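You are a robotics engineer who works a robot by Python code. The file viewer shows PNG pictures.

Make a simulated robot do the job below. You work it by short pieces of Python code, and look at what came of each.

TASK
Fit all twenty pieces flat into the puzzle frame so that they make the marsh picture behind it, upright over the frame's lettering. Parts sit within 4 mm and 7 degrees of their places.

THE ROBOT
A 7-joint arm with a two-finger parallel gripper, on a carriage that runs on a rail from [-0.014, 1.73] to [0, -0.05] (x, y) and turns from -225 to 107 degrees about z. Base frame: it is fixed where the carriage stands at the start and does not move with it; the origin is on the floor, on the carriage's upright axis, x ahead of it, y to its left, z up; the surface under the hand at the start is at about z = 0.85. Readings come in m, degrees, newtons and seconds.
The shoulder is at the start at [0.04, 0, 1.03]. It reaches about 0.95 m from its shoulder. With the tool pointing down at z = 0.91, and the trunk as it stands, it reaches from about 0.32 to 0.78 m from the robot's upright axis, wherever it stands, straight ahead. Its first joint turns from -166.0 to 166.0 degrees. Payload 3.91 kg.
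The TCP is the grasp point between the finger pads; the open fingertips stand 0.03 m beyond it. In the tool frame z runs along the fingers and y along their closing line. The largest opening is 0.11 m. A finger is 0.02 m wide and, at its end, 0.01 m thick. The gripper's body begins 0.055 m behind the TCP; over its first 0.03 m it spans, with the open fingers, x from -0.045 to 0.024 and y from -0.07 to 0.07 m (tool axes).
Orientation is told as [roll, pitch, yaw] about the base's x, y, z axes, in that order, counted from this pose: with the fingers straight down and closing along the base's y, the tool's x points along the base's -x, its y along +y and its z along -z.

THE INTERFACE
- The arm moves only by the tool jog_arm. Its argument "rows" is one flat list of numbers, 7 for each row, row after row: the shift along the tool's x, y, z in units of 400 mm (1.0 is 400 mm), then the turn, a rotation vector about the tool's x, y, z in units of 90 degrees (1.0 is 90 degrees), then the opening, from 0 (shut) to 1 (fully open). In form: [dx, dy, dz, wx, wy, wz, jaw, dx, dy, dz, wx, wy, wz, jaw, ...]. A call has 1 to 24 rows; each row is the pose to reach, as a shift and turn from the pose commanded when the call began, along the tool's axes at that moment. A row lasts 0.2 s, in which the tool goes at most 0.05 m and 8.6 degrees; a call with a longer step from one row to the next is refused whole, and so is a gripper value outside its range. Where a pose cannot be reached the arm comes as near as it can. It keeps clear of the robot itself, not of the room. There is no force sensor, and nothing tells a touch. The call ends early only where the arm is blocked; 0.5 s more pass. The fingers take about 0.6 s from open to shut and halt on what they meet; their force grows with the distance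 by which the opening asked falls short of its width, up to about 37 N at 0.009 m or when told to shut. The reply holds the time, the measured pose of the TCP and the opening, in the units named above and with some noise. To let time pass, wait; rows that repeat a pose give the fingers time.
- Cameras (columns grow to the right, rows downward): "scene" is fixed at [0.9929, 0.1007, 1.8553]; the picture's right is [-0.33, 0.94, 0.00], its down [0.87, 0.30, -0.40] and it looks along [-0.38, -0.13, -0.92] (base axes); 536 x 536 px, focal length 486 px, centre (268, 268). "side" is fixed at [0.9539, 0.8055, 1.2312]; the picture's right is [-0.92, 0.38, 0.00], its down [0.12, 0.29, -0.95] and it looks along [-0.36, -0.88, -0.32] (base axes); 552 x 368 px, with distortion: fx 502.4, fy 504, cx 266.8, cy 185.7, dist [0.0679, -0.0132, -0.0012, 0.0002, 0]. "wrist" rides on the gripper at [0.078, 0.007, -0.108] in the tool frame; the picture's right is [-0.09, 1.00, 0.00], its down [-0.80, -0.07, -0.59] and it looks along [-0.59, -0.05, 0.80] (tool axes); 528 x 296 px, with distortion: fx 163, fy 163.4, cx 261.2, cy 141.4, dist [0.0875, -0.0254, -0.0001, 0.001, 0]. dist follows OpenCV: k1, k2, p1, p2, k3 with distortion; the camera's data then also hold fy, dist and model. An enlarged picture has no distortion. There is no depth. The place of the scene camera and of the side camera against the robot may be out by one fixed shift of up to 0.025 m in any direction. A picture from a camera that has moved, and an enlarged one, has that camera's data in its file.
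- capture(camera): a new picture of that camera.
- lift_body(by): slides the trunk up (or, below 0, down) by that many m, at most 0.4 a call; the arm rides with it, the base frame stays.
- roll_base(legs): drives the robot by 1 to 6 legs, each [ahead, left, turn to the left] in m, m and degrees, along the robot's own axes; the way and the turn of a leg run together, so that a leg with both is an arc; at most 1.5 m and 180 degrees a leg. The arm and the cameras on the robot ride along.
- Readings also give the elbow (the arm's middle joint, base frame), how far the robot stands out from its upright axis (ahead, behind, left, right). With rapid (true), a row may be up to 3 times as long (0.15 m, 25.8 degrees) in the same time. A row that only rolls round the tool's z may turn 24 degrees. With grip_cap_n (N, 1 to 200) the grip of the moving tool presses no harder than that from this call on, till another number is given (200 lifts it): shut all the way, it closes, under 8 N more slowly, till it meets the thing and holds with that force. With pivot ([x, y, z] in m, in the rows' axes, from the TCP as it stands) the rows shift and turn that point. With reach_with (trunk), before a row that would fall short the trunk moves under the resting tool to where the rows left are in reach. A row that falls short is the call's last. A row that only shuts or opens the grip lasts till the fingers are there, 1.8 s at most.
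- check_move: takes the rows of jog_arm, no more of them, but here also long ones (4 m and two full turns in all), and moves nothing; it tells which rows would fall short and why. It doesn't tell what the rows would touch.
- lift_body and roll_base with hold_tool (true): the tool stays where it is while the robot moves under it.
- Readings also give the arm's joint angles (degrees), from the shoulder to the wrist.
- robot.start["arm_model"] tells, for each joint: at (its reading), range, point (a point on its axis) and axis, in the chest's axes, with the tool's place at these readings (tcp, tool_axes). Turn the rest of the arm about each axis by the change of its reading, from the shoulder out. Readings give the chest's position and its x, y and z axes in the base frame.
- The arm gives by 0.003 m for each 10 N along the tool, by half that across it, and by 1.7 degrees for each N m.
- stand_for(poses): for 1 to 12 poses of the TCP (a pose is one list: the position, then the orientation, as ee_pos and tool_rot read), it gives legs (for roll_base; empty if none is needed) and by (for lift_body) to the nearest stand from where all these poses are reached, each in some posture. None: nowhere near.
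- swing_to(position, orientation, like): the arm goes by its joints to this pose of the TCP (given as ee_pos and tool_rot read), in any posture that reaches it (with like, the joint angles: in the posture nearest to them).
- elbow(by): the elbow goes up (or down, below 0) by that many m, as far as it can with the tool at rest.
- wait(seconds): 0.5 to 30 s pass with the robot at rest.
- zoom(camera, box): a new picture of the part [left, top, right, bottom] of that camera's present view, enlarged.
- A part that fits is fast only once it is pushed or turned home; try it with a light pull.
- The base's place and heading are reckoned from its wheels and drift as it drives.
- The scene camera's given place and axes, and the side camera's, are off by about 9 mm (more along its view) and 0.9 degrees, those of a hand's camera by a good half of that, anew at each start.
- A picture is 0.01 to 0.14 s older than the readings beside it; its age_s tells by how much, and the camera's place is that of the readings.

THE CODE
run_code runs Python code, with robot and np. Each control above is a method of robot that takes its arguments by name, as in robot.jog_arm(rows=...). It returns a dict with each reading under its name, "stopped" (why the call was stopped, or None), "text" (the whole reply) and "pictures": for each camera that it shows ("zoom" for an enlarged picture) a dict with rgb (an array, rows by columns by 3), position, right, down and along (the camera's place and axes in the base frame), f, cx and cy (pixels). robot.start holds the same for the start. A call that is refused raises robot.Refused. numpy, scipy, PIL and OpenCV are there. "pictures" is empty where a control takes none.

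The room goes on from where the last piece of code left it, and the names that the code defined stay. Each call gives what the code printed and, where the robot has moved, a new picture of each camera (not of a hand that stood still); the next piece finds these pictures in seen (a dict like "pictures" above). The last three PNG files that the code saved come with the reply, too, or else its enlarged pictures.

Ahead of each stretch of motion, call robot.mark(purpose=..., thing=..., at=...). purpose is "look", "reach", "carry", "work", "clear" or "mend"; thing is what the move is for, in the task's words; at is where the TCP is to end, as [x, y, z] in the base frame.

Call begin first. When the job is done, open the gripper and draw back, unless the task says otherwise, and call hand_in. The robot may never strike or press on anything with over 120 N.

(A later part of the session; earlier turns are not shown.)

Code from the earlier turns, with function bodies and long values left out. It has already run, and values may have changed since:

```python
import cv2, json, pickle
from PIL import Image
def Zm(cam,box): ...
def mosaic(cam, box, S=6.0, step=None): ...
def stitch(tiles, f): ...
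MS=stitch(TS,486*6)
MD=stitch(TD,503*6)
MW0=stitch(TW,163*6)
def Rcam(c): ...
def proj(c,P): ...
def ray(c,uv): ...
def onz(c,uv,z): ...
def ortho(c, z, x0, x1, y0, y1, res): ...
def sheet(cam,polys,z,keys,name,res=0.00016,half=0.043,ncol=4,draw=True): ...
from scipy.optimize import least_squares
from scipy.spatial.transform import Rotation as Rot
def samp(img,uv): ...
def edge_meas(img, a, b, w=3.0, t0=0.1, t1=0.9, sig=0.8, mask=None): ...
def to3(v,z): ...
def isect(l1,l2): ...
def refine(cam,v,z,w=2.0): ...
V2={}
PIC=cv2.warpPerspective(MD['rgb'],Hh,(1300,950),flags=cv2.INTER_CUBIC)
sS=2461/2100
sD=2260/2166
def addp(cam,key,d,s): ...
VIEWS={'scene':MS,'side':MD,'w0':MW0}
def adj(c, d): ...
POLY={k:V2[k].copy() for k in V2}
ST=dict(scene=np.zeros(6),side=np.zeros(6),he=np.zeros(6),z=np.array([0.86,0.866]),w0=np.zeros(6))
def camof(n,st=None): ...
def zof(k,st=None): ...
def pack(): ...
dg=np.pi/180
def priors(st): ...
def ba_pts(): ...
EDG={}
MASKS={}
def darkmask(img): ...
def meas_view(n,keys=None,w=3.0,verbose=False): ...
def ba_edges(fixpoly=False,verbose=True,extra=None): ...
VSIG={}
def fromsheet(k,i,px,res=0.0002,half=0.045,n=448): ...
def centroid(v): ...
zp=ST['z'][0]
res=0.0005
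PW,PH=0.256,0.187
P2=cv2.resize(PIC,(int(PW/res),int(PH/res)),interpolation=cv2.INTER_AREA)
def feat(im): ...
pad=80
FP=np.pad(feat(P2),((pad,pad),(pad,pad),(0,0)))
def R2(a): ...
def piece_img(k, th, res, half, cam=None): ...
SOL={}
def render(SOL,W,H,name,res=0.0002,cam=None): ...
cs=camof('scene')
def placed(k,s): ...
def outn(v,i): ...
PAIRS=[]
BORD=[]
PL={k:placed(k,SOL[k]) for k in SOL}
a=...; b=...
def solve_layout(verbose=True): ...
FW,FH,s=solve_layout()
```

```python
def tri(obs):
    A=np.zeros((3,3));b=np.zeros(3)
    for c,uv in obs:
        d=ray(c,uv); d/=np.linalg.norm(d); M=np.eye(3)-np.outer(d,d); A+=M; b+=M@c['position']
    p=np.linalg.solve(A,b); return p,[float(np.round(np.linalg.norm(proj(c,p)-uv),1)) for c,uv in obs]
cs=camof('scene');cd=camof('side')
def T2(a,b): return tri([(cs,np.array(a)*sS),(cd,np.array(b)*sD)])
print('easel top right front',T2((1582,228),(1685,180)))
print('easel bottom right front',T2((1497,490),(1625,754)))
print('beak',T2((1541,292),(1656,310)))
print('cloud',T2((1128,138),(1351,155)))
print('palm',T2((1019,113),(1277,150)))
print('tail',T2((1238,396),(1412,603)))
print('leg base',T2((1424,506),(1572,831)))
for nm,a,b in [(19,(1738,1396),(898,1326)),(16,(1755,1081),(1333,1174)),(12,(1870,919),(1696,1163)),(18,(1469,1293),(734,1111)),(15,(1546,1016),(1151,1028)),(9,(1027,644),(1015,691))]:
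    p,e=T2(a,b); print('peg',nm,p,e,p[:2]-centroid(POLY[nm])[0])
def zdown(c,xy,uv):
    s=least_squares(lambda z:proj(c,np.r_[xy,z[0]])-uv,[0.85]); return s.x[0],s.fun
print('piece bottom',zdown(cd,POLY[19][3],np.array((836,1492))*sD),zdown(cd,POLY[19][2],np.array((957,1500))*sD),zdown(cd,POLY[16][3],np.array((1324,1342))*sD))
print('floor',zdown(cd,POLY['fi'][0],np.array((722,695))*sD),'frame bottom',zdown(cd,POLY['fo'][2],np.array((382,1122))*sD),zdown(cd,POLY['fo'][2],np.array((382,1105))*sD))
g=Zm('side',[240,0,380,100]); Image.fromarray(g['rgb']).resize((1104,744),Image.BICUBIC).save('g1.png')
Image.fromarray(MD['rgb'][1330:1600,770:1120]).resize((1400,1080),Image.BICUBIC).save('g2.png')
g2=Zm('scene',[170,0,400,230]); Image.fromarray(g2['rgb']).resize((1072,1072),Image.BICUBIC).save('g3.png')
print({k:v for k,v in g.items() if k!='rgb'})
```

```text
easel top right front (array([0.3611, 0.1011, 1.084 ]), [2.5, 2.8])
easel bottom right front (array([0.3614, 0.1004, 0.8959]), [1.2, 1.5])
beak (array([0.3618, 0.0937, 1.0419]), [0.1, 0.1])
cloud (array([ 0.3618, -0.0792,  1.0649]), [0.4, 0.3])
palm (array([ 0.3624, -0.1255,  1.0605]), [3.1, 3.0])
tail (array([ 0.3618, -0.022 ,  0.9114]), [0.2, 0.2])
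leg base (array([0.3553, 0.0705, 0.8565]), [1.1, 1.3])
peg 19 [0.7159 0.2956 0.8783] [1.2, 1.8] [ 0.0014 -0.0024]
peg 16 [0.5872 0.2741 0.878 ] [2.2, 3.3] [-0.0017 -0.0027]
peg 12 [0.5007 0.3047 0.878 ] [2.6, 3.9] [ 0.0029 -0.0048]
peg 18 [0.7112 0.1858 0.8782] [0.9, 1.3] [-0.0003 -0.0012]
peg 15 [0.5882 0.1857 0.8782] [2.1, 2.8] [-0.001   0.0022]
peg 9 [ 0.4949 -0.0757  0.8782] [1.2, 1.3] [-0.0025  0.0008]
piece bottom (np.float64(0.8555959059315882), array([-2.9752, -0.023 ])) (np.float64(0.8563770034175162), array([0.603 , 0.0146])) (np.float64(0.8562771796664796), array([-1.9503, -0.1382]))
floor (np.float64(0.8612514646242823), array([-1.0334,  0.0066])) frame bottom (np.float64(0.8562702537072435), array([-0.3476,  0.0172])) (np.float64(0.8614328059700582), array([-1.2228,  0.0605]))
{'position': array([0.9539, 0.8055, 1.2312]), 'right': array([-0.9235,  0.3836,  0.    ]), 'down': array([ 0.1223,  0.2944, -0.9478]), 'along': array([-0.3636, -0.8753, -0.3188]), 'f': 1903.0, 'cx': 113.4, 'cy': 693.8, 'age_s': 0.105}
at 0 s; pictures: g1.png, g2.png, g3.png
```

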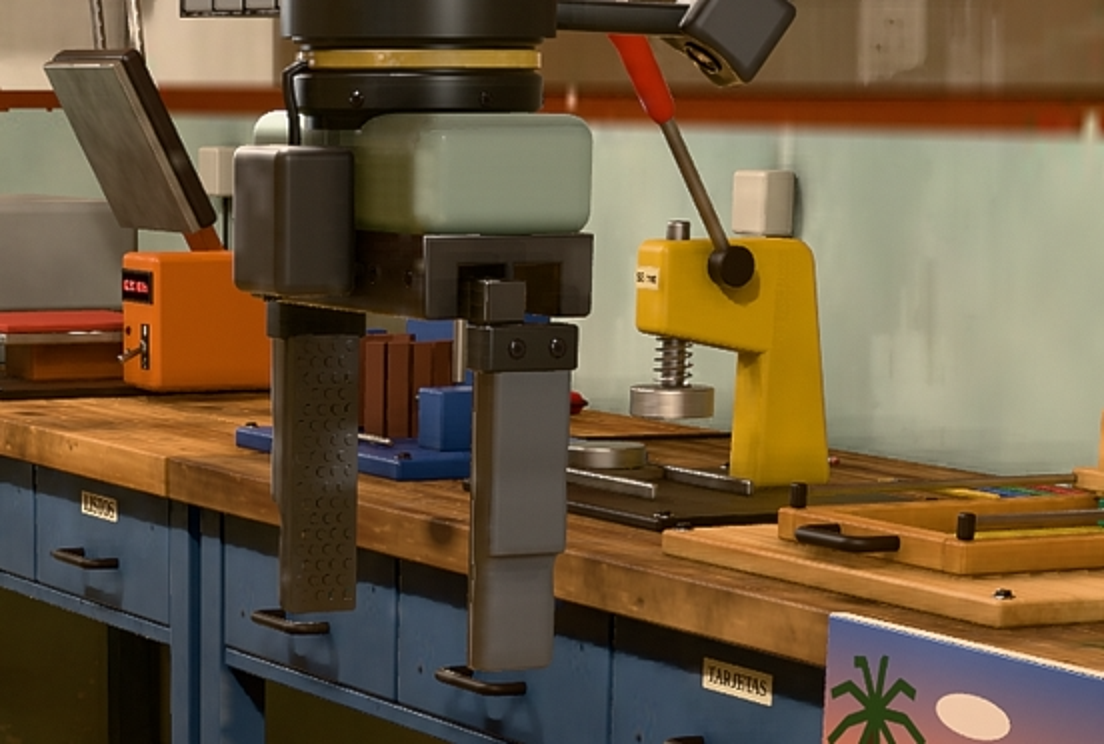

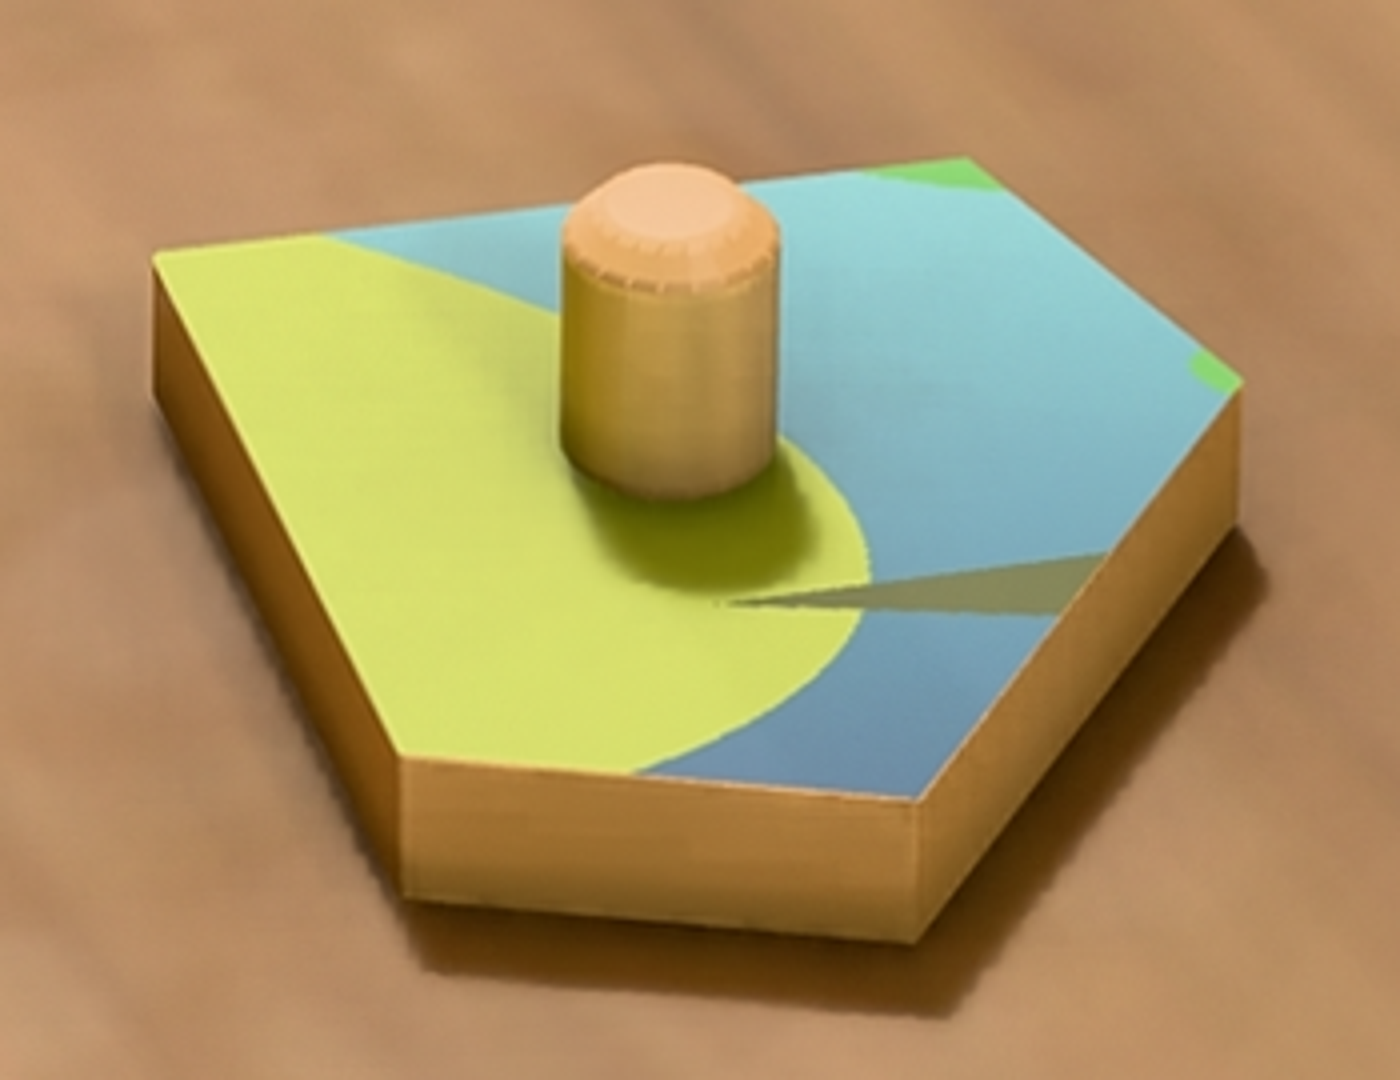

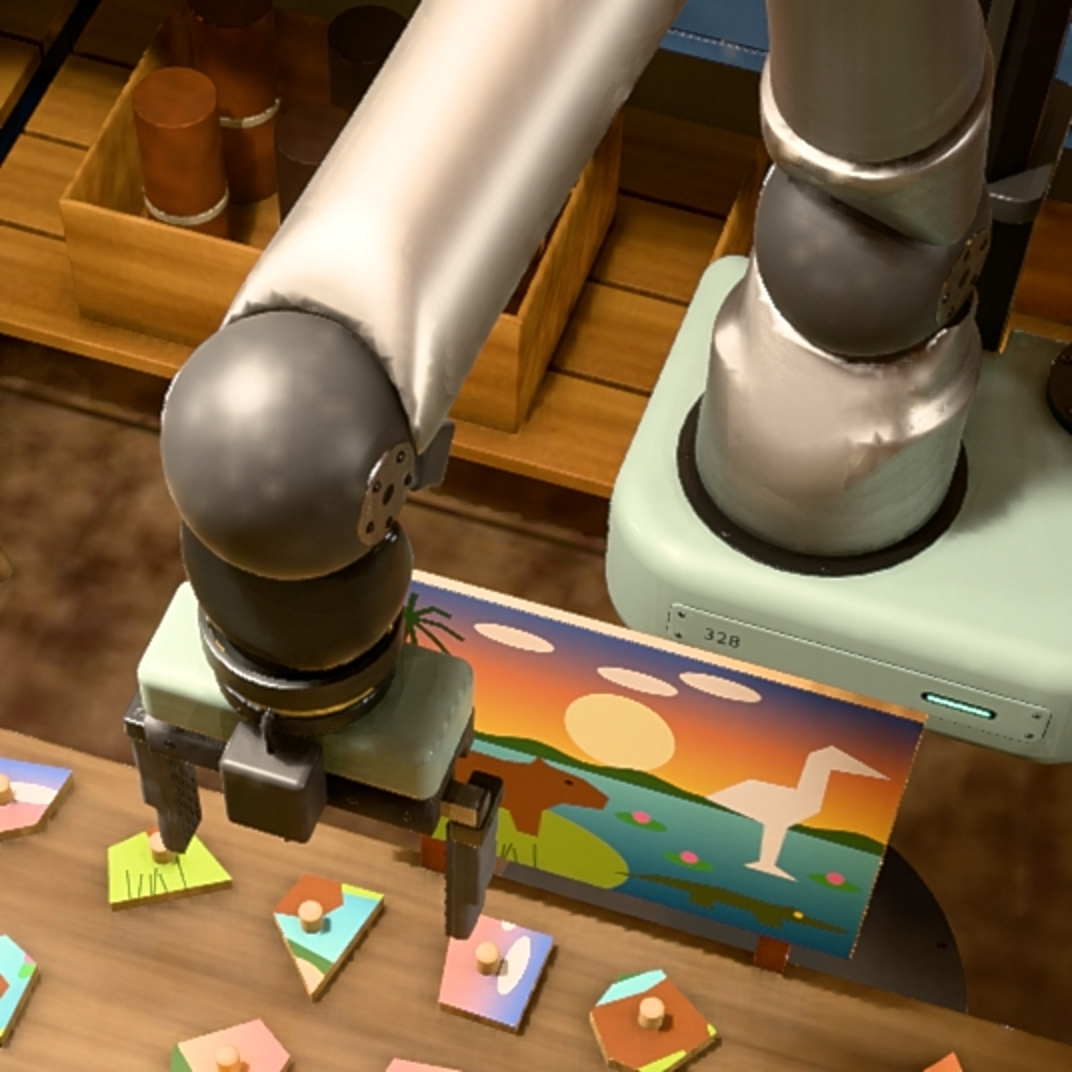

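```python
def gradimg(img,s=0.9):
    im=cv2.GaussianBlur(img.astype(np.float32),(0,0),s)
    return cv2.Sobel(im,cv2.CV_32F,1,0)/8,cv2.Sobel(im,cv2.CV_32F,0,1)/8
GR={n:gradimg(VIEWS[n]['rgb']) for n in VIEWS}
def peg_contour(c,xy,z0,r=0.006,h=0.012):
    d=c['position'][:2]-xy; a0=np.arctan2(d[1],d[0]); P=[];Tn=[]
    el=np.linalg.norm(d)/(c['position'][2]-z0)
    for a in np.linspace(-1.4,1.4,20):
        u=np.array([np.cos(a0+a),np.sin(a0+a)]); P.append(np.r_[xy+r*u,z0]); Tn.append([-u[1],u[0],0])
        if el<0.9: P.append(np.r_[xy-r*u,z0+h]); Tn.append([-u[1],u[0],0])
    for sg in(-1,1):
        u=np.array([np.cos(a0+sg*np.pi/2),np.sin(a0+sg*np.pi/2)])
        for z in np.linspace(0.001,h-0.001,int(4+10*min(el,1.5))): P.append(np.r_[xy+r*u,z0+z]); Tn.append([0,0,1])
    return np.array(P),np.array(Tn,float)
def peg_score(n,c,xy,z0,offs,r,h,G=None):
    P,Tn=peg_contour(c,xy,z0,r,h); t=proj(c,P+1e-4*Tn)-proj(c,P); t/=np.linalg.norm(t,axis=1)[:,None]
    uv=proj(c,P[None]+np.c_[offs,np.zeros(len(offs))][:,None])
    G=G or GR[n]
    g=samp(G[0],uv)*(-t[None,:,1,None])+samp(G[1],uv)*t[None,:,0,None]
    return np.sqrt(np.linalg.norm(g,axis=2)).mean(1)
def find_peg(k,r=0.006,h=0.012,start=None):
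    xy=centroid(POLY[k])[0] if start is None else start
    for rng,stp in ((0.008,0.0002),(0.0004,0.00004)) if start is None else ((0.0006,0.00005),):
        g=np.arange(-rng,rng+1e-9,stp); offs=np.stack(np.meshgrid(g,g),-1).reshape(-1,2)
        sc=sum(peg_score(n,camof(n),xy,ST['z'][0],offs,r,h) for n in('scene','side'))
        xy=xy+offs[sc.argmax()]
    return xy,sc.max()
PEG={k:find_peg(k)[0] for k in range(20)}
for r_ in(0.0056,0.0058,0.006,0.0062):
    print(r_,[round(float(np.mean([find_peg(k,r_,h_,PEG[k])[1] for k in range(20)])),2) for h_ in(0.011,0.012,0.013,0.014)])
ims=[]
for n in('scene','side'):
    c=camof(n)
    for k in range(20):
        P,_=peg_contour(c,PEG[k],ST['z'][0]); uv=proj(c,P); m=uv.mean(0).astype(int)-50
        im=cv2.resize(c['rgb'][m[1]:m[1]+100,m[0]:m[0]+100],(200,200),interpolation=cv2.INTER_CUBIC)
        for q in (uv-m)*2-0.5: im[int(round(q[1]))%200,int(round(q[0]))%200]=(0,0,255)
        ims.append(im)
Image.fromarray(np.vstack([np.hstack(ims[i:i+10]) for i in range(0,40,10)])).save('pegs.png')
print({k:np.round((PEG[k]-centroid(POLY[k])[0])*1000,1).tolist() for k in PEG})
R0=np.diag([-1.,1,-1])
def toolR(rpy): return Rot.from_euler('xyz',rpy,degrees=True).as_matrix()@R0
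tcp=np.array([0.5280,-0.105,1.1175])
ims=[]
for n in('w0','scene','side'):
    c=camof(n)
    for sg in(-1,1):
        B=np.array([[x,sg*y,z] for x in(-.01,.01) for y in(.055,.065) for z in(.03,0.0)])@R0.T+tcp
        uv=proj(c,B); m=np.maximum(proj(c,np.array([0,sg*.06,.025])@R0.T+tcp).astype(int)-110,0)
        im=cv2.resize((255*(c['rgb'][m[1]:m[1]+220,m[0]:m[0]+220]/255.)**0.6).astype(np.uint8),(660,660),interpolation=cv2.INTER_CUBIC)
        for i in range(8):
            for j in range(i):
                if (i^j) in(1,2,4): cv2.line(im,tuple(((uv[i]-m)*3).astype(int)),tuple(((uv[j]-m)*3).astype(int)),(0,255,0),1)
        ims.append(im)
Image.fromarray(np.vstack([np.hstack(ims[0::2]),np.hstack(ims[1::2])])).save('fing.png')
```

```text
0.0056 [9.7, 9.97, 10.16, 10.17]
0.0058 [10.37, 10.63, 10.67, 10.48]
0.006 [10.44, 10.6, 10.48, 10.13]
0.0062 [9.84, 9.83, 9.55, 9.12]
{0: [3.5, 0.2], 1: [-4.7, -0.9], 2: [3.0, -4.7], 3: [0.1, -2.7], 4: [-1.5, 0.4], 5: [2.8, -2.8], 6: [0.8, 3.1], 7: [-0.5, 0.8], 8: [-0.2, 0.6], 9: [-3.6, 0.4], 10: [1.0, 5.5], 11: [-0.2, -1.5], 12: [2.2, -4.1], 13: [-0.6, -2.9], 14: [-1.0, 1.2], 15: [-1.5, 3.0], 16: [-2.3, -1.8], 17: [-4.8, 2.3], 18: [-0.5, -0.5], 19: [1.2, -1.5]}
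at 0 s; pictures: pegs.png, fing.png
```

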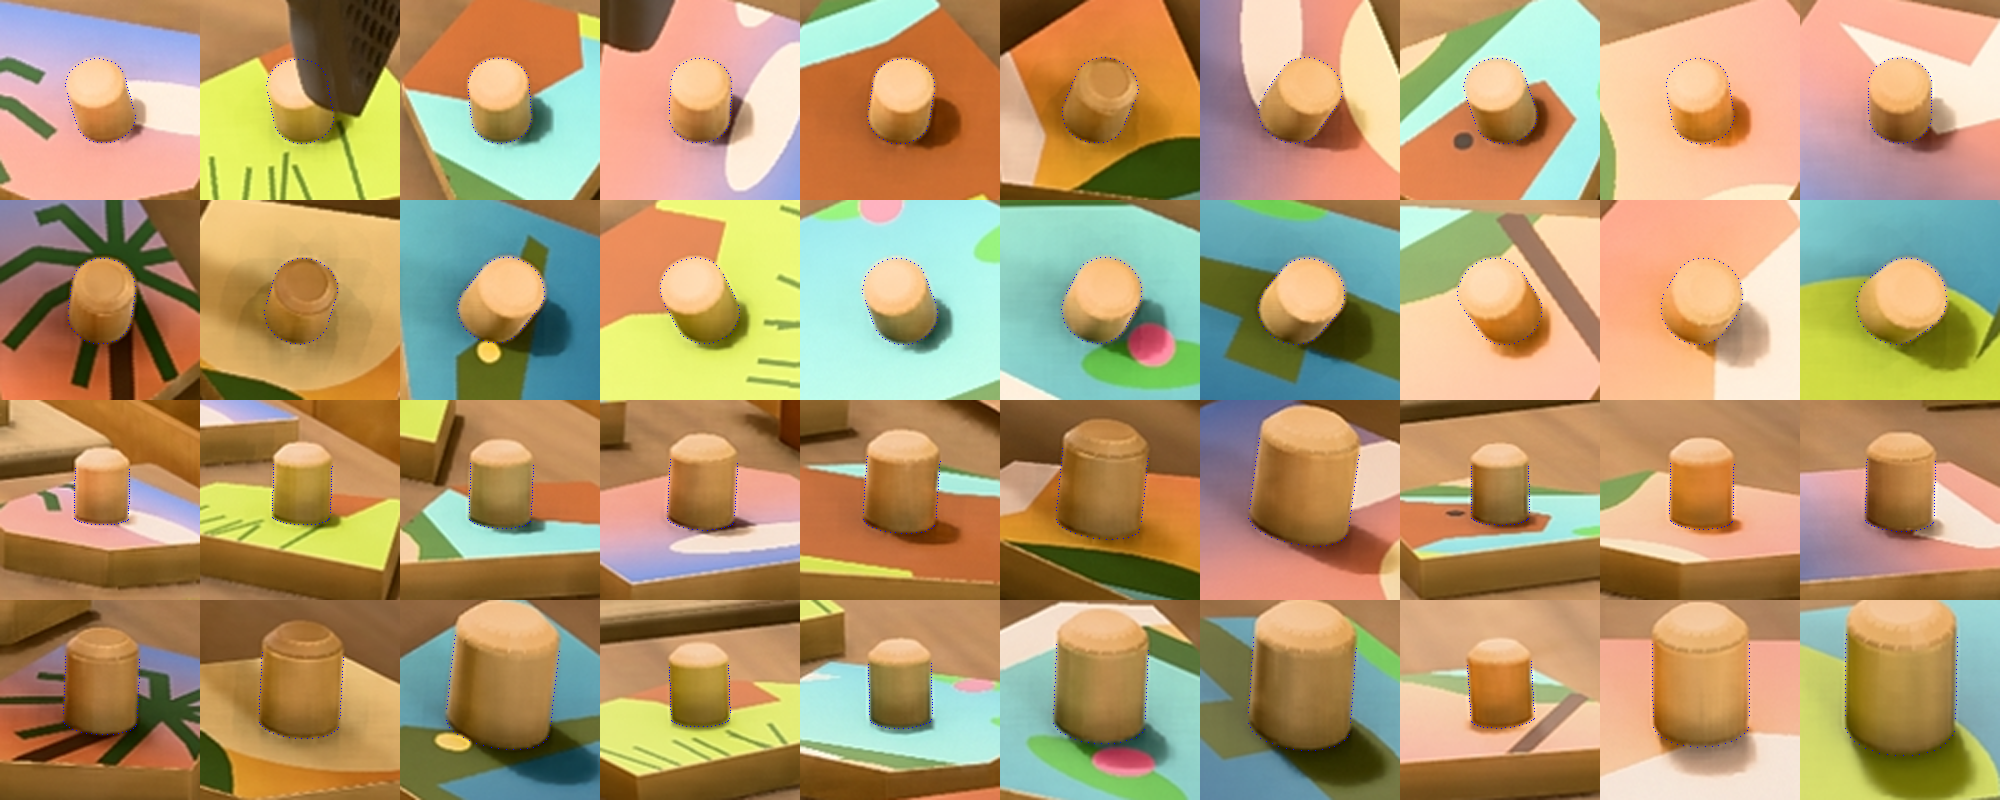

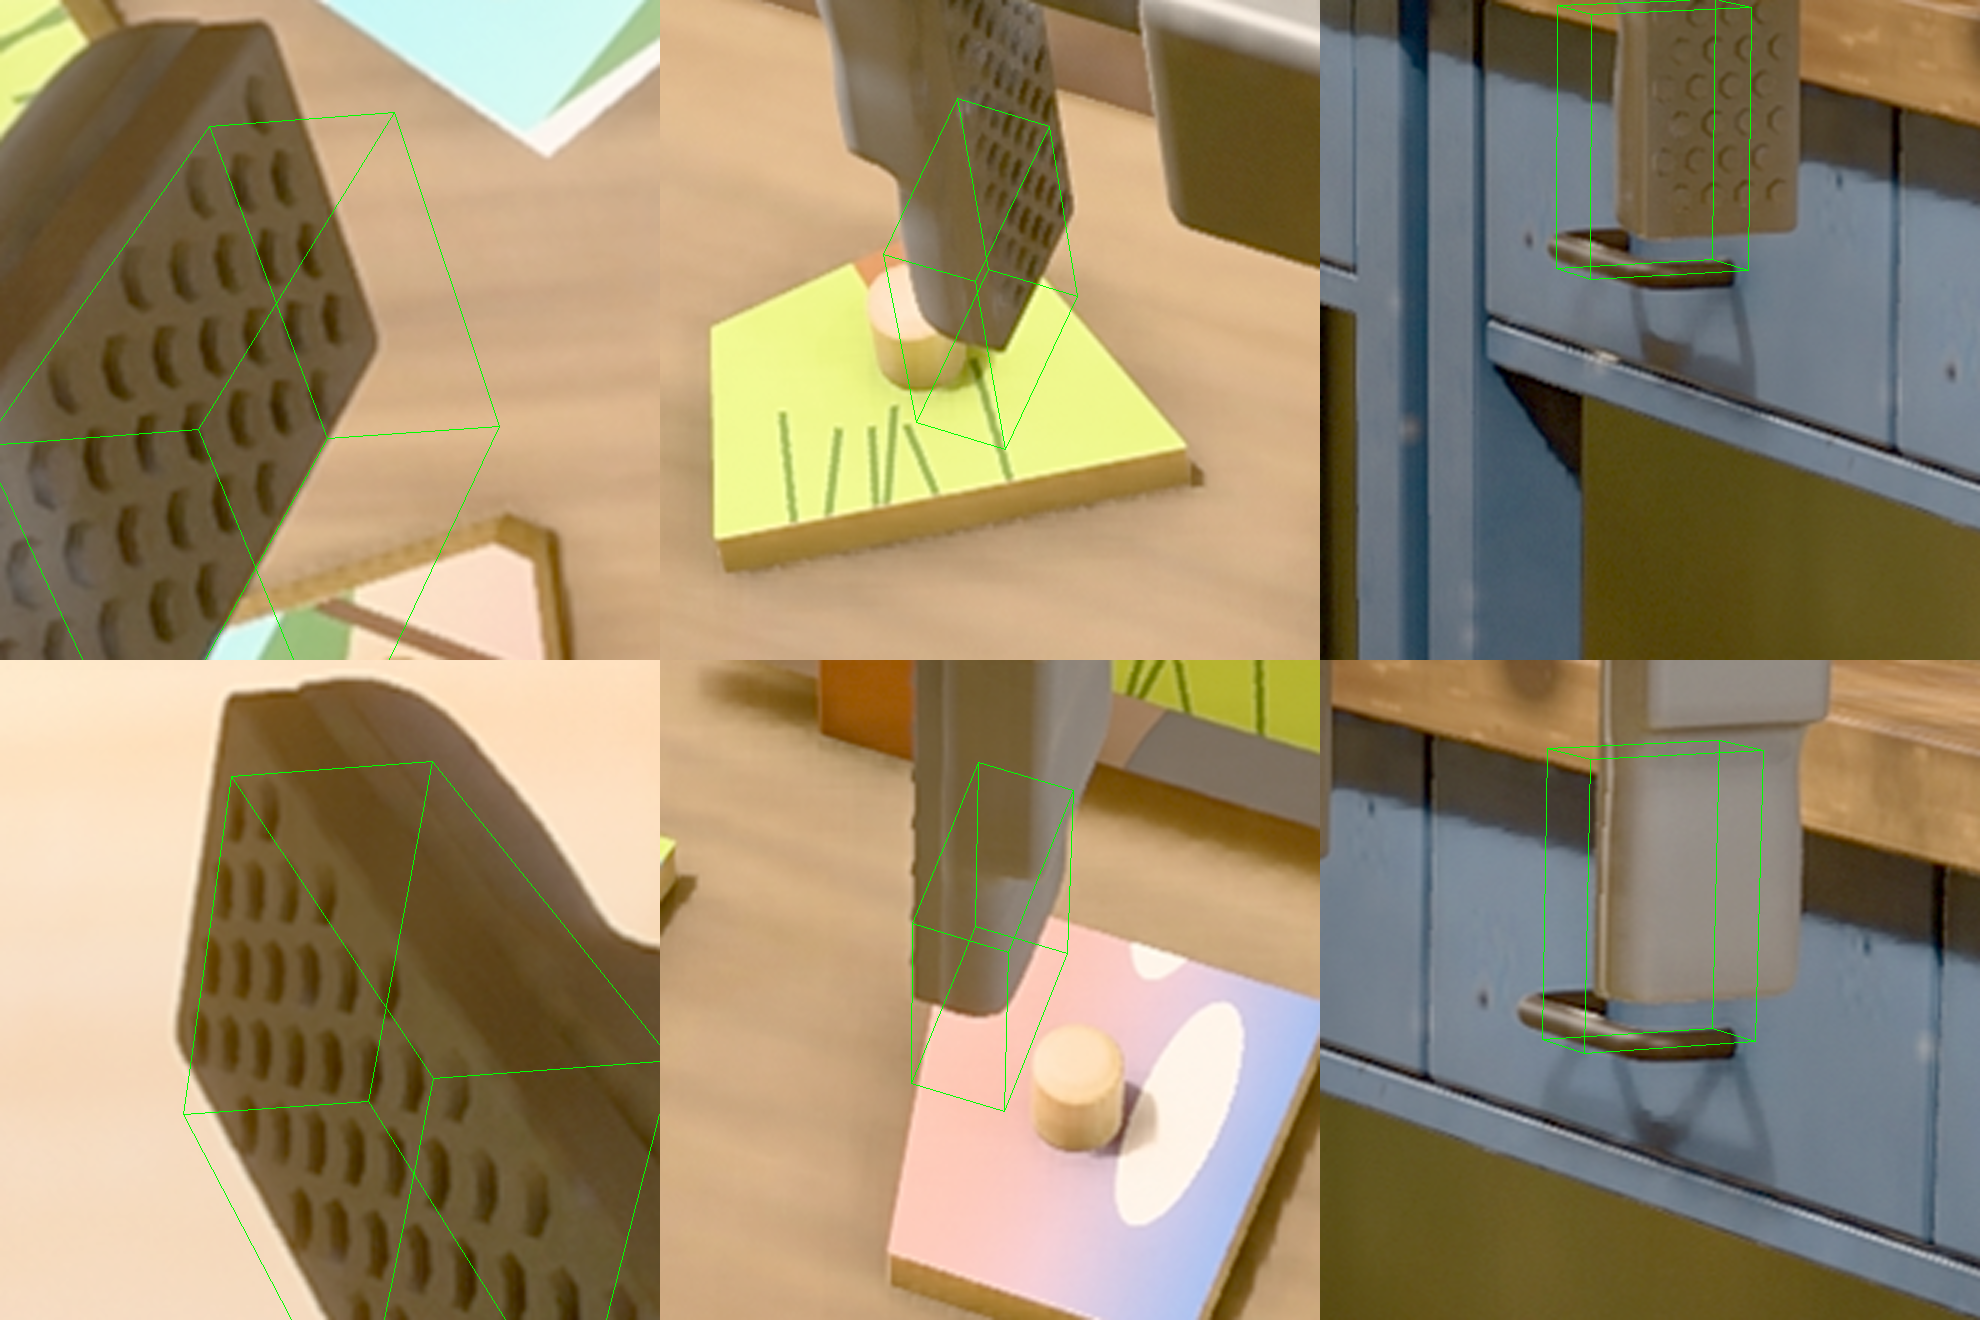

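```python
FO={}
for n in('w0','scene','side'):
    c=camof(n)
    for sg in(-1,1): FO[n,sg]=np.maximum(proj(c,np.array([0,sg*.06,.025])@R0.T+tcp).astype(int)-110,0)
FING=[(n,sg,sx,FO[n,sg]+(np.array(p)+0.5)/3) for n,sg,sx,p in [('w0',-1,1,(271,20)),('w0',-1,-1,(379,342)),('w0',1,1,(226,34)),('w0',1,-1,(175,382)),('scene',-1,1,(414,212)),('scene',-1,-1,(343,353)),('scene',1,-1,(252,340)),('side',-1,-1,(325,239)),('side',-1,1,(477,231)),('side',1,-1,(277,336))]]
ST['fg']=np.array([0.01,0.055,0,0,0.])
def fing_res(st,po):
    hw,ho=st['fg'][:2]
    r=[(proj(camof(n,st),np.array([sx*hw,sg*ho,0.03])@R0.T+tcp+st['fg'][2:])-uv)/1.0 for n,sg,sx,uv in FING]
    return np.concatenate(r+[(st['fg']-[0.01,0.055,0,0,0])/[0.001,0.0004,0.0003,0.0003,0.0003]])
def rect_res(st,po):
    r=[]
    for k in('fi','fo'):
        v=po[k]
        for i in range(4):
            a=v[(i+1)%4]-v[i]; b=v[i-1]-v[i]; r.append(a@b/np.linalg.norm(a)/np.linalg.norm(b)/0.0003)
    return np.array(r)
def extra(st,po): return np.r_[fing_res(st,po),rect_res(st,po)]
# keep pegs as coordinates bound to their outlines
def bind(v,p):
    A=np.c_[v,np.ones(len(v))]; return np.linalg.pinv(A.T)@np.r_[p,1]
def repeg():
    for k in range(20): PEG[k]=find_peg(k,0.0059,0.0125,PEGW[k]@POLY[k])[0]
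PEGW={k:bind(POLY[k],PEG[k]) for k in range(20)}
for it in range(2): r=ba_edges(extra=extra,verbose=it==1)
print(fing_res(ST,POLY)); repeg(); FW,FH,s=solve_layout(); print(POLY['fi'])
print(robot.capture(camera='wrist').keys())
AM=robot.start['arm_model']
def fk(q,full=False):
    T=np.eye(4); pts=[]
    for i in range(7):
        ax=np.array(AM['axis'][i]); ax=ax/np.linalg.norm(ax); p=np.array(AM['point'][i])
        pts.append(T[:3,:3]@p+T[:3,3])
        Rr=Rot.from_rotvec(ax*(q[i]-AM['at'][i])*dg).as_matrix(); M=np.eye(4); M[:3,:3]=Rr; M[:3,3]=p-Rr@p; T=T@M
    p=T[:3,:3]@AM['tcp']+T[:3,3]; R=T[:3,:3]@R0
    return (p,R,np.array(pts)) if full else (p,R)
CMD=dict(p=tcp.copy(),R=R0.copy(),jaw=1.0)
def rows_of(path,p0=None,R0_=None):
    p0=CMD['p'] if p0 is None else p0; Rr=CMD['R'] if R0_ is None else R0_
    out=[]
    for p,R,j in path:
        out+=list(Rr.T@(p-p0)/0.4)+list(Rot.from_matrix(Rr.T@R).as_rotvec()/(np.pi/2))+[j]
    return [float(x) for x in out]
def YR(yaw,tilt=0): return Rot.from_euler('z',yaw,degrees=True).as_matrix()@Rot.from_euler('y',tilt,degrees=True).as_matrix()@R0
for k in(17,19,13):
    r=robot.check_move(rows=rows_of([(np.r_[PEG[k],0.93],YR(-30),0.3),(np.r_[PEG[k],0.895],YR(-30),0.3)])); print(k,PEG[k],r['text'])
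```

```text
scene 113 rms 0.22 med 0.07
side 121 rms 0.23 med 0.13
w0 85 rms 0.22 med 0.09
scene [ 0.0096  0.0007  0.0093  0.0129  0.0038 -0.0118] +- [0.001  0.0011 0.0043 0.0008 0.0009 0.0012]
side [-0.0002  0.0062 -0.0047 -0.007  -0.0031 -0.0022] +- [0.0014 0.001  0.0048 0.0002 0.0012 0.0005]
he [ 0.0024  0.0031  0.0076 -0.0093  0.0062 -0.0131] +- [0.0004 0.0004 0.0008 0.0008 0.0011 0.0012]
z [0.862  0.8679] +- [0.0012 0.0011]
w0 [ 0.      0.      0.     -0.0001  0.     -0.0001] +- [0.0003 0.0003 0.0003 0.0007 0.0007 0.0007]
fg [ 0.0095  0.0552 -0.     -0.      0.    ] +- [0.0001 0.0003 0.0003 0.0003 0.0003]
[-0.3837  0.0949  0.5881  0.2131  0.1479  0.1976 -0.1983 -0.9512 -0.1408 -0.6425  0.1153  0.6272  0.2722  0.0126  0.2254 -0.1766 -0.2168 -0.2243 -1.0087
 -0.1122 -0.467   0.5095 -0.1458 -0.0511  0.0902]
FW,FH 0.25790380877417773 0.18851609038067252 gap [1.0782 0.0271] rms 0.323548439880962 max 3.2572215764401777
[[ 0.5848 -0.1545]
 [ 0.5825  0.1034]
 [ 0.771   0.1051]
 [ 0.7733 -0.1528]]
dict_keys(['stopped', 'text', 'taken', 'pictures'])
17 [ 0.7344 -0.2829] would fall short: row 1, 2 (row 1: the arm is stretched; short by 0.022 m and 2.0 degrees; no clear posture reaches the last pose from here; it does with the tool turned by [8.0, -29.0, 0.0] degrees about the base axes; with reach_with the robot looks for a place from which the rows are in reach)
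19 [0.7178 0.2996] would fall short: row 1 (row 1: the arm is stretched; short by 0.007 m and 0.0 degrees; another posture of the arm reaches the last pose; with reach_with the robot looks for a place from which the rows are in reach)
13 [ 0.625  -0.3197] every row is in reach
at 0 s; pictures: scene, wrist, side
```

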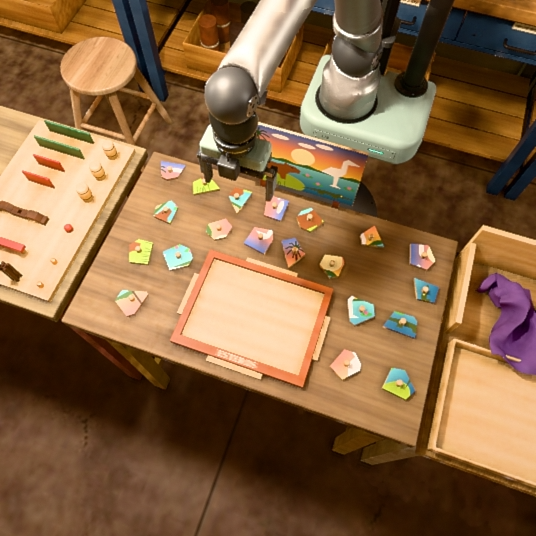

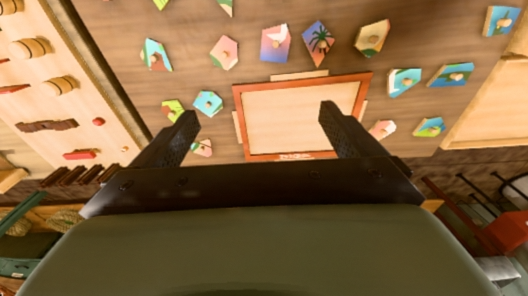

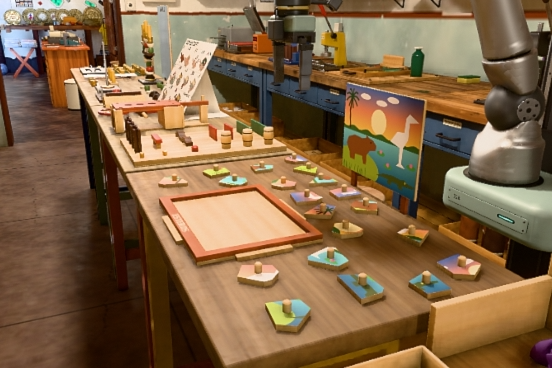

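```python
cs=camof('scene');cd=camof('side')
POLY[17]=onz(cs,proj(MS,to3(V2[17],0.86)),ST['z'][0])[:,:2]
for n in VIEWS: meas_view(n,w=1.6)
uv=proj(cs,to3(POLY[17],ST['z'][0])); e=edge_meas(MS['rgb'],uv[1],uv[2],1.5); print(e)
EDG['scene'].append((17,1,e['p'],1.0,-1)); E17=EDG['scene'][-1]
r=ba_edges(extra=extra,verbose=False); repeg(); FW,FH,s=solve_layout()
def frame_pose():
    fi=POLY['fi']; ex=(fi[3]-fi[0]+fi[2]-fi[1])/2; ey=(fi[1]-fi[0]+fi[2]-fi[3])/2
    a=(np.arctan2(ex[1],ex[0])+np.arctan2(-ey[0],ey[1]))/2
    return a,fi.mean(0)-R2(a)@[FH/2,FW/2]
def target(k,sol=None):
    a,o=frame_pose(); s=SOL[k] if sol is None else sol
    return a+s[0], o+R2(a)@s[1:]      # turn, centroid
def peg_at(k,th,c): return c+R2(th)@(PEG[k]-centroid(POLY[k])[0])
print(frame_pose())
print('easel',T2((1582,228),(1685,180))[0],T2((1541,292),(1656,310))[0],T2((1128,138),(1351,155))[0])
cd=camof('side'); d=ray(cd,np.array((1242,77))*sD); xe=T2((1128,138),(1351,155))[0][0]; print(cd['position']+d*(xe-cd['position'][0])/d[0])
print('bottom',zdown(cd,POLY[19][2],np.array((770+916/4,1330+942/4))),'floor',zdown(cd,POLY['fi'][0],np.array((722,695))*sD))
def boxpts(x,y,z,n=4): return np.stack(np.meshgrid(np.linspace(*x,n),np.linspace(*y,2*n),np.linspace(*z,n)),-1).reshape(-1,3)
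HAND=[(boxpts((-.011,.011),(-.04,.04),(-.055,.0)),0),(boxpts((-.01,.01),(-.024,.024),(0,.03)),0),(boxpts((-.025,.025),(-.071,.071),(-.105,-.055)),0),(boxpts((-.046,-.02),(-.02,.02),(-.095,-.055)),0),
 (np.array([[0,0,z] for z in np.linspace(-.12,-.205,8)]),0.042),(np.array([[0.085,0.007,-.116]]),0.024),(np.array([[x,0,-.125] for x in(.04,.06)]),0.012)]
HP=np.vstack([h[0] for h in HAND]); HR=np.concatenate([np.full(len(h[0]),h[1]) for h in HAND])
EAS=(np.array([0.358,-0.162,0.85]),np.array([0.3715,0.108,1.085]))
def clear(p,R):
    Q=HP@R.T+p; d=np.maximum(np.maximum(EAS[0]-Q,Q-EAS[1]),0); return (np.linalg.norm(d,axis=1)-HR).min()
def reach(p,R): return np.linalg.norm(p-R[:,2]*0.205-[0.04,0,1.03])
def azim(p,R): w=p-R[:,2]*0.205; return np.degrees(np.arctan2(w[1],w[0]-0.04))
TIP=0.002 # lowest fingertip corner over the print
def grasp_tcp(xy,ztop,yaw,tilt):
    R=YR(yaw,tilt); h=TIP+0.0095*abs(np.sin(tilt*dg))
    g=np.r_[xy,ztop+0.008]           # point of the peg on the tool's axis
    t=(0.008-h)/np.cos(tilt*dg)
    return g-R[:,2]*(0.03-t),R
ORDER=[10,0,6,3,9,17,8,11,18,5,2,4,7,14,15,13,1,19,16,12]
OPT={}
for k in ORDER:
    th,c=target(k); o=[]
    for yaw in range(-195,196,5):
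      for turn in (th/dg,th/dg+360,th/dg-360):
        if abs(turn)>195: continue
        for tilt in (0,-6,6,-10,10,-14,14):
            p,R=grasp_tcp(PEG[k],ST['z'][0],yaw,tilt); p2,Rb=grasp_tcp(peg_at(k,th,c),ST['z'][1],yaw+turn,tilt)
            if abs(yaw-azim(p,R))>160 or abs(yaw+turn-azim(p2,Rb))>160: continue
            if min(clear(p,R),clear(p+[0,0,0.05],R))<0.02: continue
            if max(reach(p+[0,0,.05],R),reach(p2+[0,0,.04],Rb))>0.731: continue
            o.append((yaw,tilt,turn)); 
    OPT[k]=o; print(k,round(th/dg,1),len(o),sorted(set(t for y,t,_ in o)),[ (min(y for y,t,_ in o if t==0),max(y for y,t,_ in o if t==0)) if any(t==0 for y,t,_ in o) else o[:12]])
```

```text
{'p': array([[ 521.1207, 1091.9688],
       [ 527.1705, 1102.8625]]), 'off': array([0.0252, 0.0283]), 'g': 25.0, 'good': np.float64(1.0), 'L': np.float64(12.460813403340179)}
FW,FH 0.25790030345979426 0.1885281768484477 gap [1.0648 0.0422] rms 0.09440163741835084 max 0.3218170631882622
(np.float64(0.008782271370037259), array([ 0.5848, -0.1545]))
easel [0.3668 0.1011 1.0803] [0.3675 0.0937 1.0383] [ 0.3695 -0.0784  1.0612]
[ 0.3695 -0.1558  1.0796]
bottom (np.float64(0.8534400046048732), array([0.1945, 0.0047])) floor (np.float64(0.8583873124502837), array([-0.9776,  0.0062]))
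10 -31.3 388 [-14, -10, -6, 0, 6, 10, 14] [(-140, 160)]
0 -8.0 388 [-14, -10, -6, 0, 6, 10, 14] [(-160, 115)]
6 -101.4 363 [-14, -10, -6, 0, 6, 10, 14] [(-60, 195)]
3 91.9 0 [] [[]]
9 -169.3 372 [-14, -10, -6, 0, 6, 10, 14] [(-165, 150)]
17 128.8 49 [-14, -10, 10, 14] [[(-180, 10, np.float64(128.79282104189335)), (-180, 14, np.float64(128.79282104189335)), (-175, 10, np.float64(128.79282104189335)), (-175, 14, np.float64(128.79282104189335)), (-170, 10, np.float64(128.79282104189335)), (-170, 14, np.float64(128.79282104189335)), (-165, 10, np.float64(128.79282104189335)), (-165, 14, np.float64(128.79282104189335)), (-160, 10, np.float64(128.79282104189335)), (-160, 14, np.float64(128.79282104189335)), (-155, 14, np.float64(128.79282104189335)), (-150, 14, np.float64(128.79282104189335))]]
8 59.5 363 [-14, -10, -6, 0, 6, 10, 14] [(-175, 90)]
11 11.1 388 [-14, -10, -6, 0, 6, 10, 14] [(-145, 145)]
18 -54.4 304 [-14, -10, -6, 0, 6, 10, 14] [(-100, 175)]
5 -35.9 80 [-14, -10, -6, 0, 6, 10, 14] [(-115, 180)]
2 -167.9 3 [-14] [[(-180, -14, np.float64(192.05816840805892)), (-175, -14, np.float64(192.05816840805892)), (-170, -14, np.float64(192.05816840805892))]]
4 -41.4 0 [] [[]]
7 -69.3 310 [-14, -10, -6, 0, 6, 10, 14] [(-90, 125)]
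14 137.8 289 [-14, -10, -6, 0, 6, 10, 14] [(-180, 20)]
15 -20.1 436 [-14, -10, -6, 0, 6, 10, 14] [(-130, 175)]
13 -102.5 164 [-14, -10, -6, 0, 6, 10, 14] [(-65, 130)]
1 -32.6 158 [-14, -10, -6, 0, 6, 10, 14] [(-130, 125)]
19 -58.5 90 [-14, -10, -6, 6, 10, 14] [[(-100, 10, np.float64(-58.52073134619811)), (-100, 14, np.float64(-58.52073134619811)), (-95, 14, np.float64(-58.52073134619811)), (-90, 14, np.float64(-58.52073134619811)), (-40, -14, np.float64(-58.52073134619811)), (-35, -10, np.float64(-58.52073134619811)), (-35, -14, np.float64(-58.52073134619811)), (-30, -10, np.float64(-58.52073134619811)), (-30, -14, np.float64(-58.52073134619811)), (-25, -10, np.float64(-58.52073134619811)), (-25, -14, np.float64(-58.52073134619811)), (-20, -10, np.float64(-58.52073134619811))]]
16 2.5 282 [-14, -10, -6, 0, 6, 10, 14] [(-130, 155)]
12 -86.4 255 [-14, -10, -6, 0, 6, 10, 14] [(-65, 190)]
at 0 s; pictures: none, as the robot has not moved
```

```python
EAS=(np.array([0.358,-0.158,0.85]),np.array([0.370,0.104,1.082]))
for k in (3,4,2,5):
    th,c=target(k); print(k,PEG[k],round(th/dg))
    for tilt in (0,-10,-14,-18,-22,14,20,26,30):
        o=[]
        for yaw in range(-195,196,5):
            for turn in (th/dg,th/dg+360,th/dg-360):
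                if abs(turn)>195: continue
                p,R=grasp_tcp(PEG[k],ST['z'][0],yaw,tilt); p2,Rb=grasp_tcp(peg_at(k,th,c),ST['z'][1],yaw+turn,tilt)
                if abs(yaw-azim(p,R))>163 or abs(yaw+turn-azim(p2,Rb))>163: continue
                o.append((round(clear(p,R)*1000),yaw,round(turn),round(float(reach(p2+[0,0,.04],Rb)),3)))
        print('  ',tilt,sorted(o)[::-1][:4])
```

```text
3 [ 0.413  -0.0709] 92
   0 [(0, -75, 92, 0.581), (0, -80, 92, 0.581), (0, -85, 92, 0.581), (0, -90, 92, 0.581)]
   -10 [(9, -170, 92, 0.575), (8, -165, 92, 0.572), (7, -160, 92, 0.568), (3, -155, 92, 0.565)]
   -14 [(15, -170, 92, 0.573), (14, -165, 92, 0.569), (13, -160, 92, 0.564), (9, -155, 92, 0.559)]
   -18 [(21, -170, 92, 0.572), (20, -165, 92, 0.566), (19, -160, 92, 0.56), (14, -155, 92, 0.554)]
   -22 [(26, -165, 92, 0.563), (25, -160, 92, 0.555), (20, -155, 92, 0.548), (14, -150, 92, 0.541)]
   14 [(0, -60, 92, 0.628), (0, -65, 92, 0.63), (0, -70, 92, 0.632), (0, -75, 92, 0.633)]
   20 [(0, 75, 92, 0.504), (0, 70, 92, 0.506), (0, 65, 92, 0.509), (0, -40, 92, 0.632)]
   26 [(12, -35, 92, 0.641), (11, -30, 92, 0.634), (10, -25, 92, 0.627), (9, -20, 92, 0.62)]
   30 [(21, -25, 92, 0.634), (21, -30, 92, 0.642), (20, -15, 92, 0.617), (20, -20, 92, 0.626)]
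4 [0.4152 0.016 ] -41
   0 [(0, 165, -41, 0.683), (0, 160, -41, 0.683), (0, 155, -41, 0.683), (0, 150, -41, 0.683)]
   -10 [(9, 160, -41, 0.706), (6, 155, -41, 0.704), (1, 150, -41, 0.701), (0, 145, -41, 0.698)]
   -14 [(15, 160, -41, 0.716), (11, 155, -41, 0.712), (6, 150, -41, 0.708), (1, 145, -41, 0.704)]
   -18 [(21, 160, -41, 0.725), (17, 155, -41, 0.72), (11, 150, -41, 0.715), (6, 145, -41, 0.71)]
   -22 [(27, 160, -41, 0.734), (22, 155, -41, 0.729), (16, 150, -41, 0.722), (11, 145, -41, 0.716)]
   14 [(0, 90, -41, 0.715), (0, 85, -41, 0.718), (0, 80, -41, 0.722), (0, 75, -41, 0.725)]
   20 [(2, -40, -41, 0.707), (0, 90, -41, 0.728), (0, 85, -41, 0.734), (0, 80, -41, 0.738)]
   26 [(14, -35, -41, 0.722), (13, -30, -41, 0.73), (12, -25, -41, 0.737), (11, -20, -41, 0.744)]
   30 [(24, -30, -41, 0.737), (23, -25, -41, 0.745), (22, -15, -41, 0.76), (22, -20, -41, 0.753)]
2 [ 0.4203 -0.1633] -168
   0 [(9, 120, -168, 0.679), (7, 125, -168, 0.679), (6, 15, -168, 0.679), (5, 130, -168, 0.679)]
   -10 [(19, -180, 192, 0.643), (17, 120, -168, 0.648), (17, 115, -168, 0.65), (17, -175, 192, 0.644)]
   -14 [(25, -180, 192, 0.628), (24, -175, 192, 0.631), (22, 115, -168, 0.638), (22, -170, 192, 0.633)]
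   -18 [(32, -180, 192, 0.614), (30, -175, 192, 0.617), (29, -170, 192, 0.62), (27, -165, 192, 0.624)]
   -22 [(38, -180, 192, 0.599), (37, -175, 192, 0.603), (35, -170, 192, 0.607), (34, -165, 192, 0.612)]
   14 [(16, -70, 192, 0.642), (14, -75, 192, 0.646), (12, -65, 192, 0.638), (10, -80, 192, 0.65)]
   20 [(22, -70, 192, 0.626), (20, -65, 192, 0.621), (18, -75, 192, 0.632), (17, -60, 192, 0.616)]
   26 [(26, -60, 192, 0.598), (25, -65, 192, 0.605), (25, -70, 192, 0.611), (24, -55, 192, 0.593)]
   30 [(30, -40, 192, 0.565), (30, -45, 192, 0.569), (29, -50, 192, 0.574), (28, -55, 192, 0.58)]
5 [0.4167 0.1625] -36
   0 [(31, 10, -36, 0.635), (29, -85, -36, 0.635), (29, -90, -36, 0.635), (27, 185, -36, 0.635)]
   -10 [(41, -115, -36, 0.672), (40, -110, -36, 0.671), (39, -85, -36, 0.66), (39, -105, -36, 0.669)]
   -14 [(48, -115, -36, 0.686), (46, -110, -36, 0.684), (45, -105, -36, 0.682), (44, -100, -36, 0.68)]
   -18 [(54, -115, -36, 0.7), (53, -110, -36, 0.698), (51, -105, -36, 0.695), (50, -100, -36, 0.692)]
   -22 [(61, -115, -36, 0.714), (59, -110, -36, 0.711), (58, -105, -36, 0.708), (56, -100, -36, 0.704)]
   14 [(41, 0, -36, 0.676), (37, 5, -36, 0.679), (36, -5, -36, 0.672), (33, 10, -36, 0.681)]
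   20 [(45, -5, -36, 0.688), (43, 0, -36, 0.693), (41, 5, -36, 0.697), (39, -10, -36, 0.683)]
   26 [(49, 0, -36, 0.709), (49, -5, -36, 0.703), (48, 5, -36, 0.714), (47, 10, -36, 0.719)]
   30 [(54, 20, -36, 0.739), (54, 15, -36, 0.735), (53, 25, -36, 0.742), (53, 10, -36, 0.731)]
at 0 s; pictures: none, as the robot has not moved
```

```python
def options(k):
    th,c=target(k); o=[]
    for yaw in range(-195,196,5):
      for turn in (th/dg,th/dg+360,th/dg-360):
        if abs(turn)>175: continue
        for tilt in (0,-6,6,-10,10,-14,14,-15):
            p,R=grasp_tcp(PEG[k],ST['z'][0],yaw,tilt); p2,Rb=grasp_tcp(peg_at(k,th,c),ST['z'][1],yaw+turn,tilt)
            lim=162 if k in(3,4) else 150
            if abs(yaw-azim(p,R))>lim or abs(yaw+turn-azim(p2,Rb))>lim: continue
            if min(clear(p,R),clear(p+[0,0,0.05],R))<(0.0145 if k in(2,3,4) else 0.025): continue
            if max(reach(p+[0,0,.05],R),reach(p2+[0,0,.04],Rb))>0.729: continue
            o.append((yaw,tilt,turn))
    return o
OPT={k:options(k) for k in range(20)}
def dp(order,y0=0,t0=0):
    prev=[(0,y0,t0,[])]
    for k in order:
        cur=[]
        for yaw,tilt,turn in OPT[k]:
            b=min(prev,key=lambda q:q[0]+max(abs(q[1]-yaw)-30,0)+0.3*abs(q[1]-yaw))
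            cur.append((b[0]+max(abs(b[1]-yaw)-30,0)+0.3*abs(b[1]-yaw)+8*abs(tilt)+0.1*(abs(yaw)+abs(yaw+turn)),yaw+turn,tilt,b[3]+[(k,yaw,tilt,round(turn))]))
        prev=cur
    return min(prev,key=lambda q:q[0])
for order in (ORDER,[10,0,17,6,8,2,3,11,4,13,9,18,7,1,5,14,19,15,16,12],[10,0,6,3,9,5,18,11,8,17,2,4,7,14,15,13,1,19,16,12],[10,0,6,3,9,5,18,11,8,17,2,4,7,14,15,12,16,19,1,13],[10,0,6,3,17,8,11,9,18,5,2,13,4,7,14,15,1,19,16,12],[10,0,6,3,8,17,2,11,9,18,5,7,14,4,15,13,1,19,16,12],[10,0,6,3,8,17,2,11,9,18,5,4,7,14,15,13,1,19,16,12]):
    b=dp(order); print(round(b[0]),b[3])
```

```text
1238 [(10, 0, 0, -31), (0, -30, 0, -8), (6, -40, 0, -101), (3, -165, -15, 92), (9, 30, 0, -169), (17, -165, 10, 129), (8, -35, 0, 59), (11, 25, 0, 11), (18, 40, 0, -54), (5, 15, 0, -36), (2, 115, -10, -168), (4, 160, -14, -41), (7, 90, 0, -69), (14, 0, 0, 138), (15, 135, 0, -20), (13, 115, 0, -103), (1, 30, 0, -33), (19, 25, -6, -59), (16, -5, 0, 2), (12, 0, 0, -86)]
1201 [(10, 0, 0, -31), (0, -15, 0, -8), (17, -20, -10, 129), (6, 110, 0, -101), (8, 25, 0, 59), (2, 115, -10, -168), (3, -165, -15, 92), (11, -10, 0, 11), (4, 160, -14, -41), (13, 120, 0, -103), (9, 50, 0, -169), (18, -30, 0, -54), (7, -55, 0, -69), (1, -95, 0, -33), (5, -100, 0, -36), (14, -135, 0, 138), (19, 30, -6, -59), (15, 0, 0, -20), (16, -5, 0, 2), (12, 0, 0, -86)]
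1184 [(10, 0, 0, -31), (0, -30, 0, -8), (6, -40, 0, -101), (3, -165, -15, 92), (9, 30, 0, -169), (5, -85, 0, -36), (18, -90, 0, -54), (11, -115, 0, 11), (8, -75, 0, 59), (17, -15, -10, 129), (2, 120, -10, -168), (4, 160, -14, -41), (7, 90, 0, -69), (14, 0, 0, 138), (15, 135, 0, -20), (13, 115, 0, -103), (1, 30, 0, -33), (19, 25, -6, -59), (16, -5, 0, 2), (12, 0, 0, -86)]
1185 [(10, 0, 0, -31), (0, -30, 0, -8), (6, -40, 0, -101), (3, -165, -15, 92), (9, 30, 0, -169), (5, -85, 0, -36), (18, -90, 0, -54), (11, -115, 0, 11), (8, -75, 0, 59), (17, -15, -10, 129), (2, 120, -10, -168), (4, 160, -14, -41), (7, 90, 0, -69), (14, -5, 0, 138), (15, 110, 0, -20), (12, 90, 0, -86), (16, 5, 0, 2), (19, 25, -6, -59), (1, -5, 0, -33), (13, -35, 0, -103)]
1308 [(10, 0, 0, -31), (0, -30, 0, -8), (6, -40, 0, -101), (3, -170, -14, 92), (17, -60, -10, 129), (8, 65, 0, 59), (11, 125, 0, 11), (9, 140, 0, -169), (18, 5, 0, -54), (5, 5, 0, -36), (2, 115, -10, -168), (13, 0, 0, -103), (4, 160, -14, -41), (7, 90, 0, -69), (14, -10, 0, 138), (15, 100, 0, -20), (1, 80, 0, -33), (19, 45, -6, -59), (16, -5, 0, 2), (12, 0, 0, -86)]
984 [(10, 0, 0, -31), (0, -30, 0, -8), (6, -40, 0, -101), (3, -170, -14, 92), (8, -70, 0, 59), (17, -10, -10, 129), (2, 120, -10, -168), (11, -10, 0, 11), (9, 35, 0, -169), (18, 0, 0, -54), (5, 5, 0, -36), (7, 0, 0, -69), (14, -35, 0, 138), (4, 160, -14, -41), (15, 120, 0, -20), (13, 105, 0, -103), (1, 30, 0, -33), (19, 25, -6, -59), (16, -5, 0, 2), (12, 0, 0, -86)]
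1153 [(10, 0, 0, -31), (0, -30, 0, -8), (6, -40, 0, -101), (3, -170, -14, 92), (8, -70, 0, 59), (17, -10, -10, 129), (2, 120, -10, -168), (11, -10, 0, 11), (9, 35, 0, -169), (18, 0, 0, -54), (5, 5, 0, -36), (4, 160, -14, -41), (7, 90, 0, -69), (14, 0, 0, 138), (15, 135, 0, -20), (13, 115, 0, -103), (1, 30, 0, -33), (19, 25, -6, -59), (16, -5, 0, 2), (12, 0, 0, -86)]
at 0 s; pictures: none, as the robot has not moved
```

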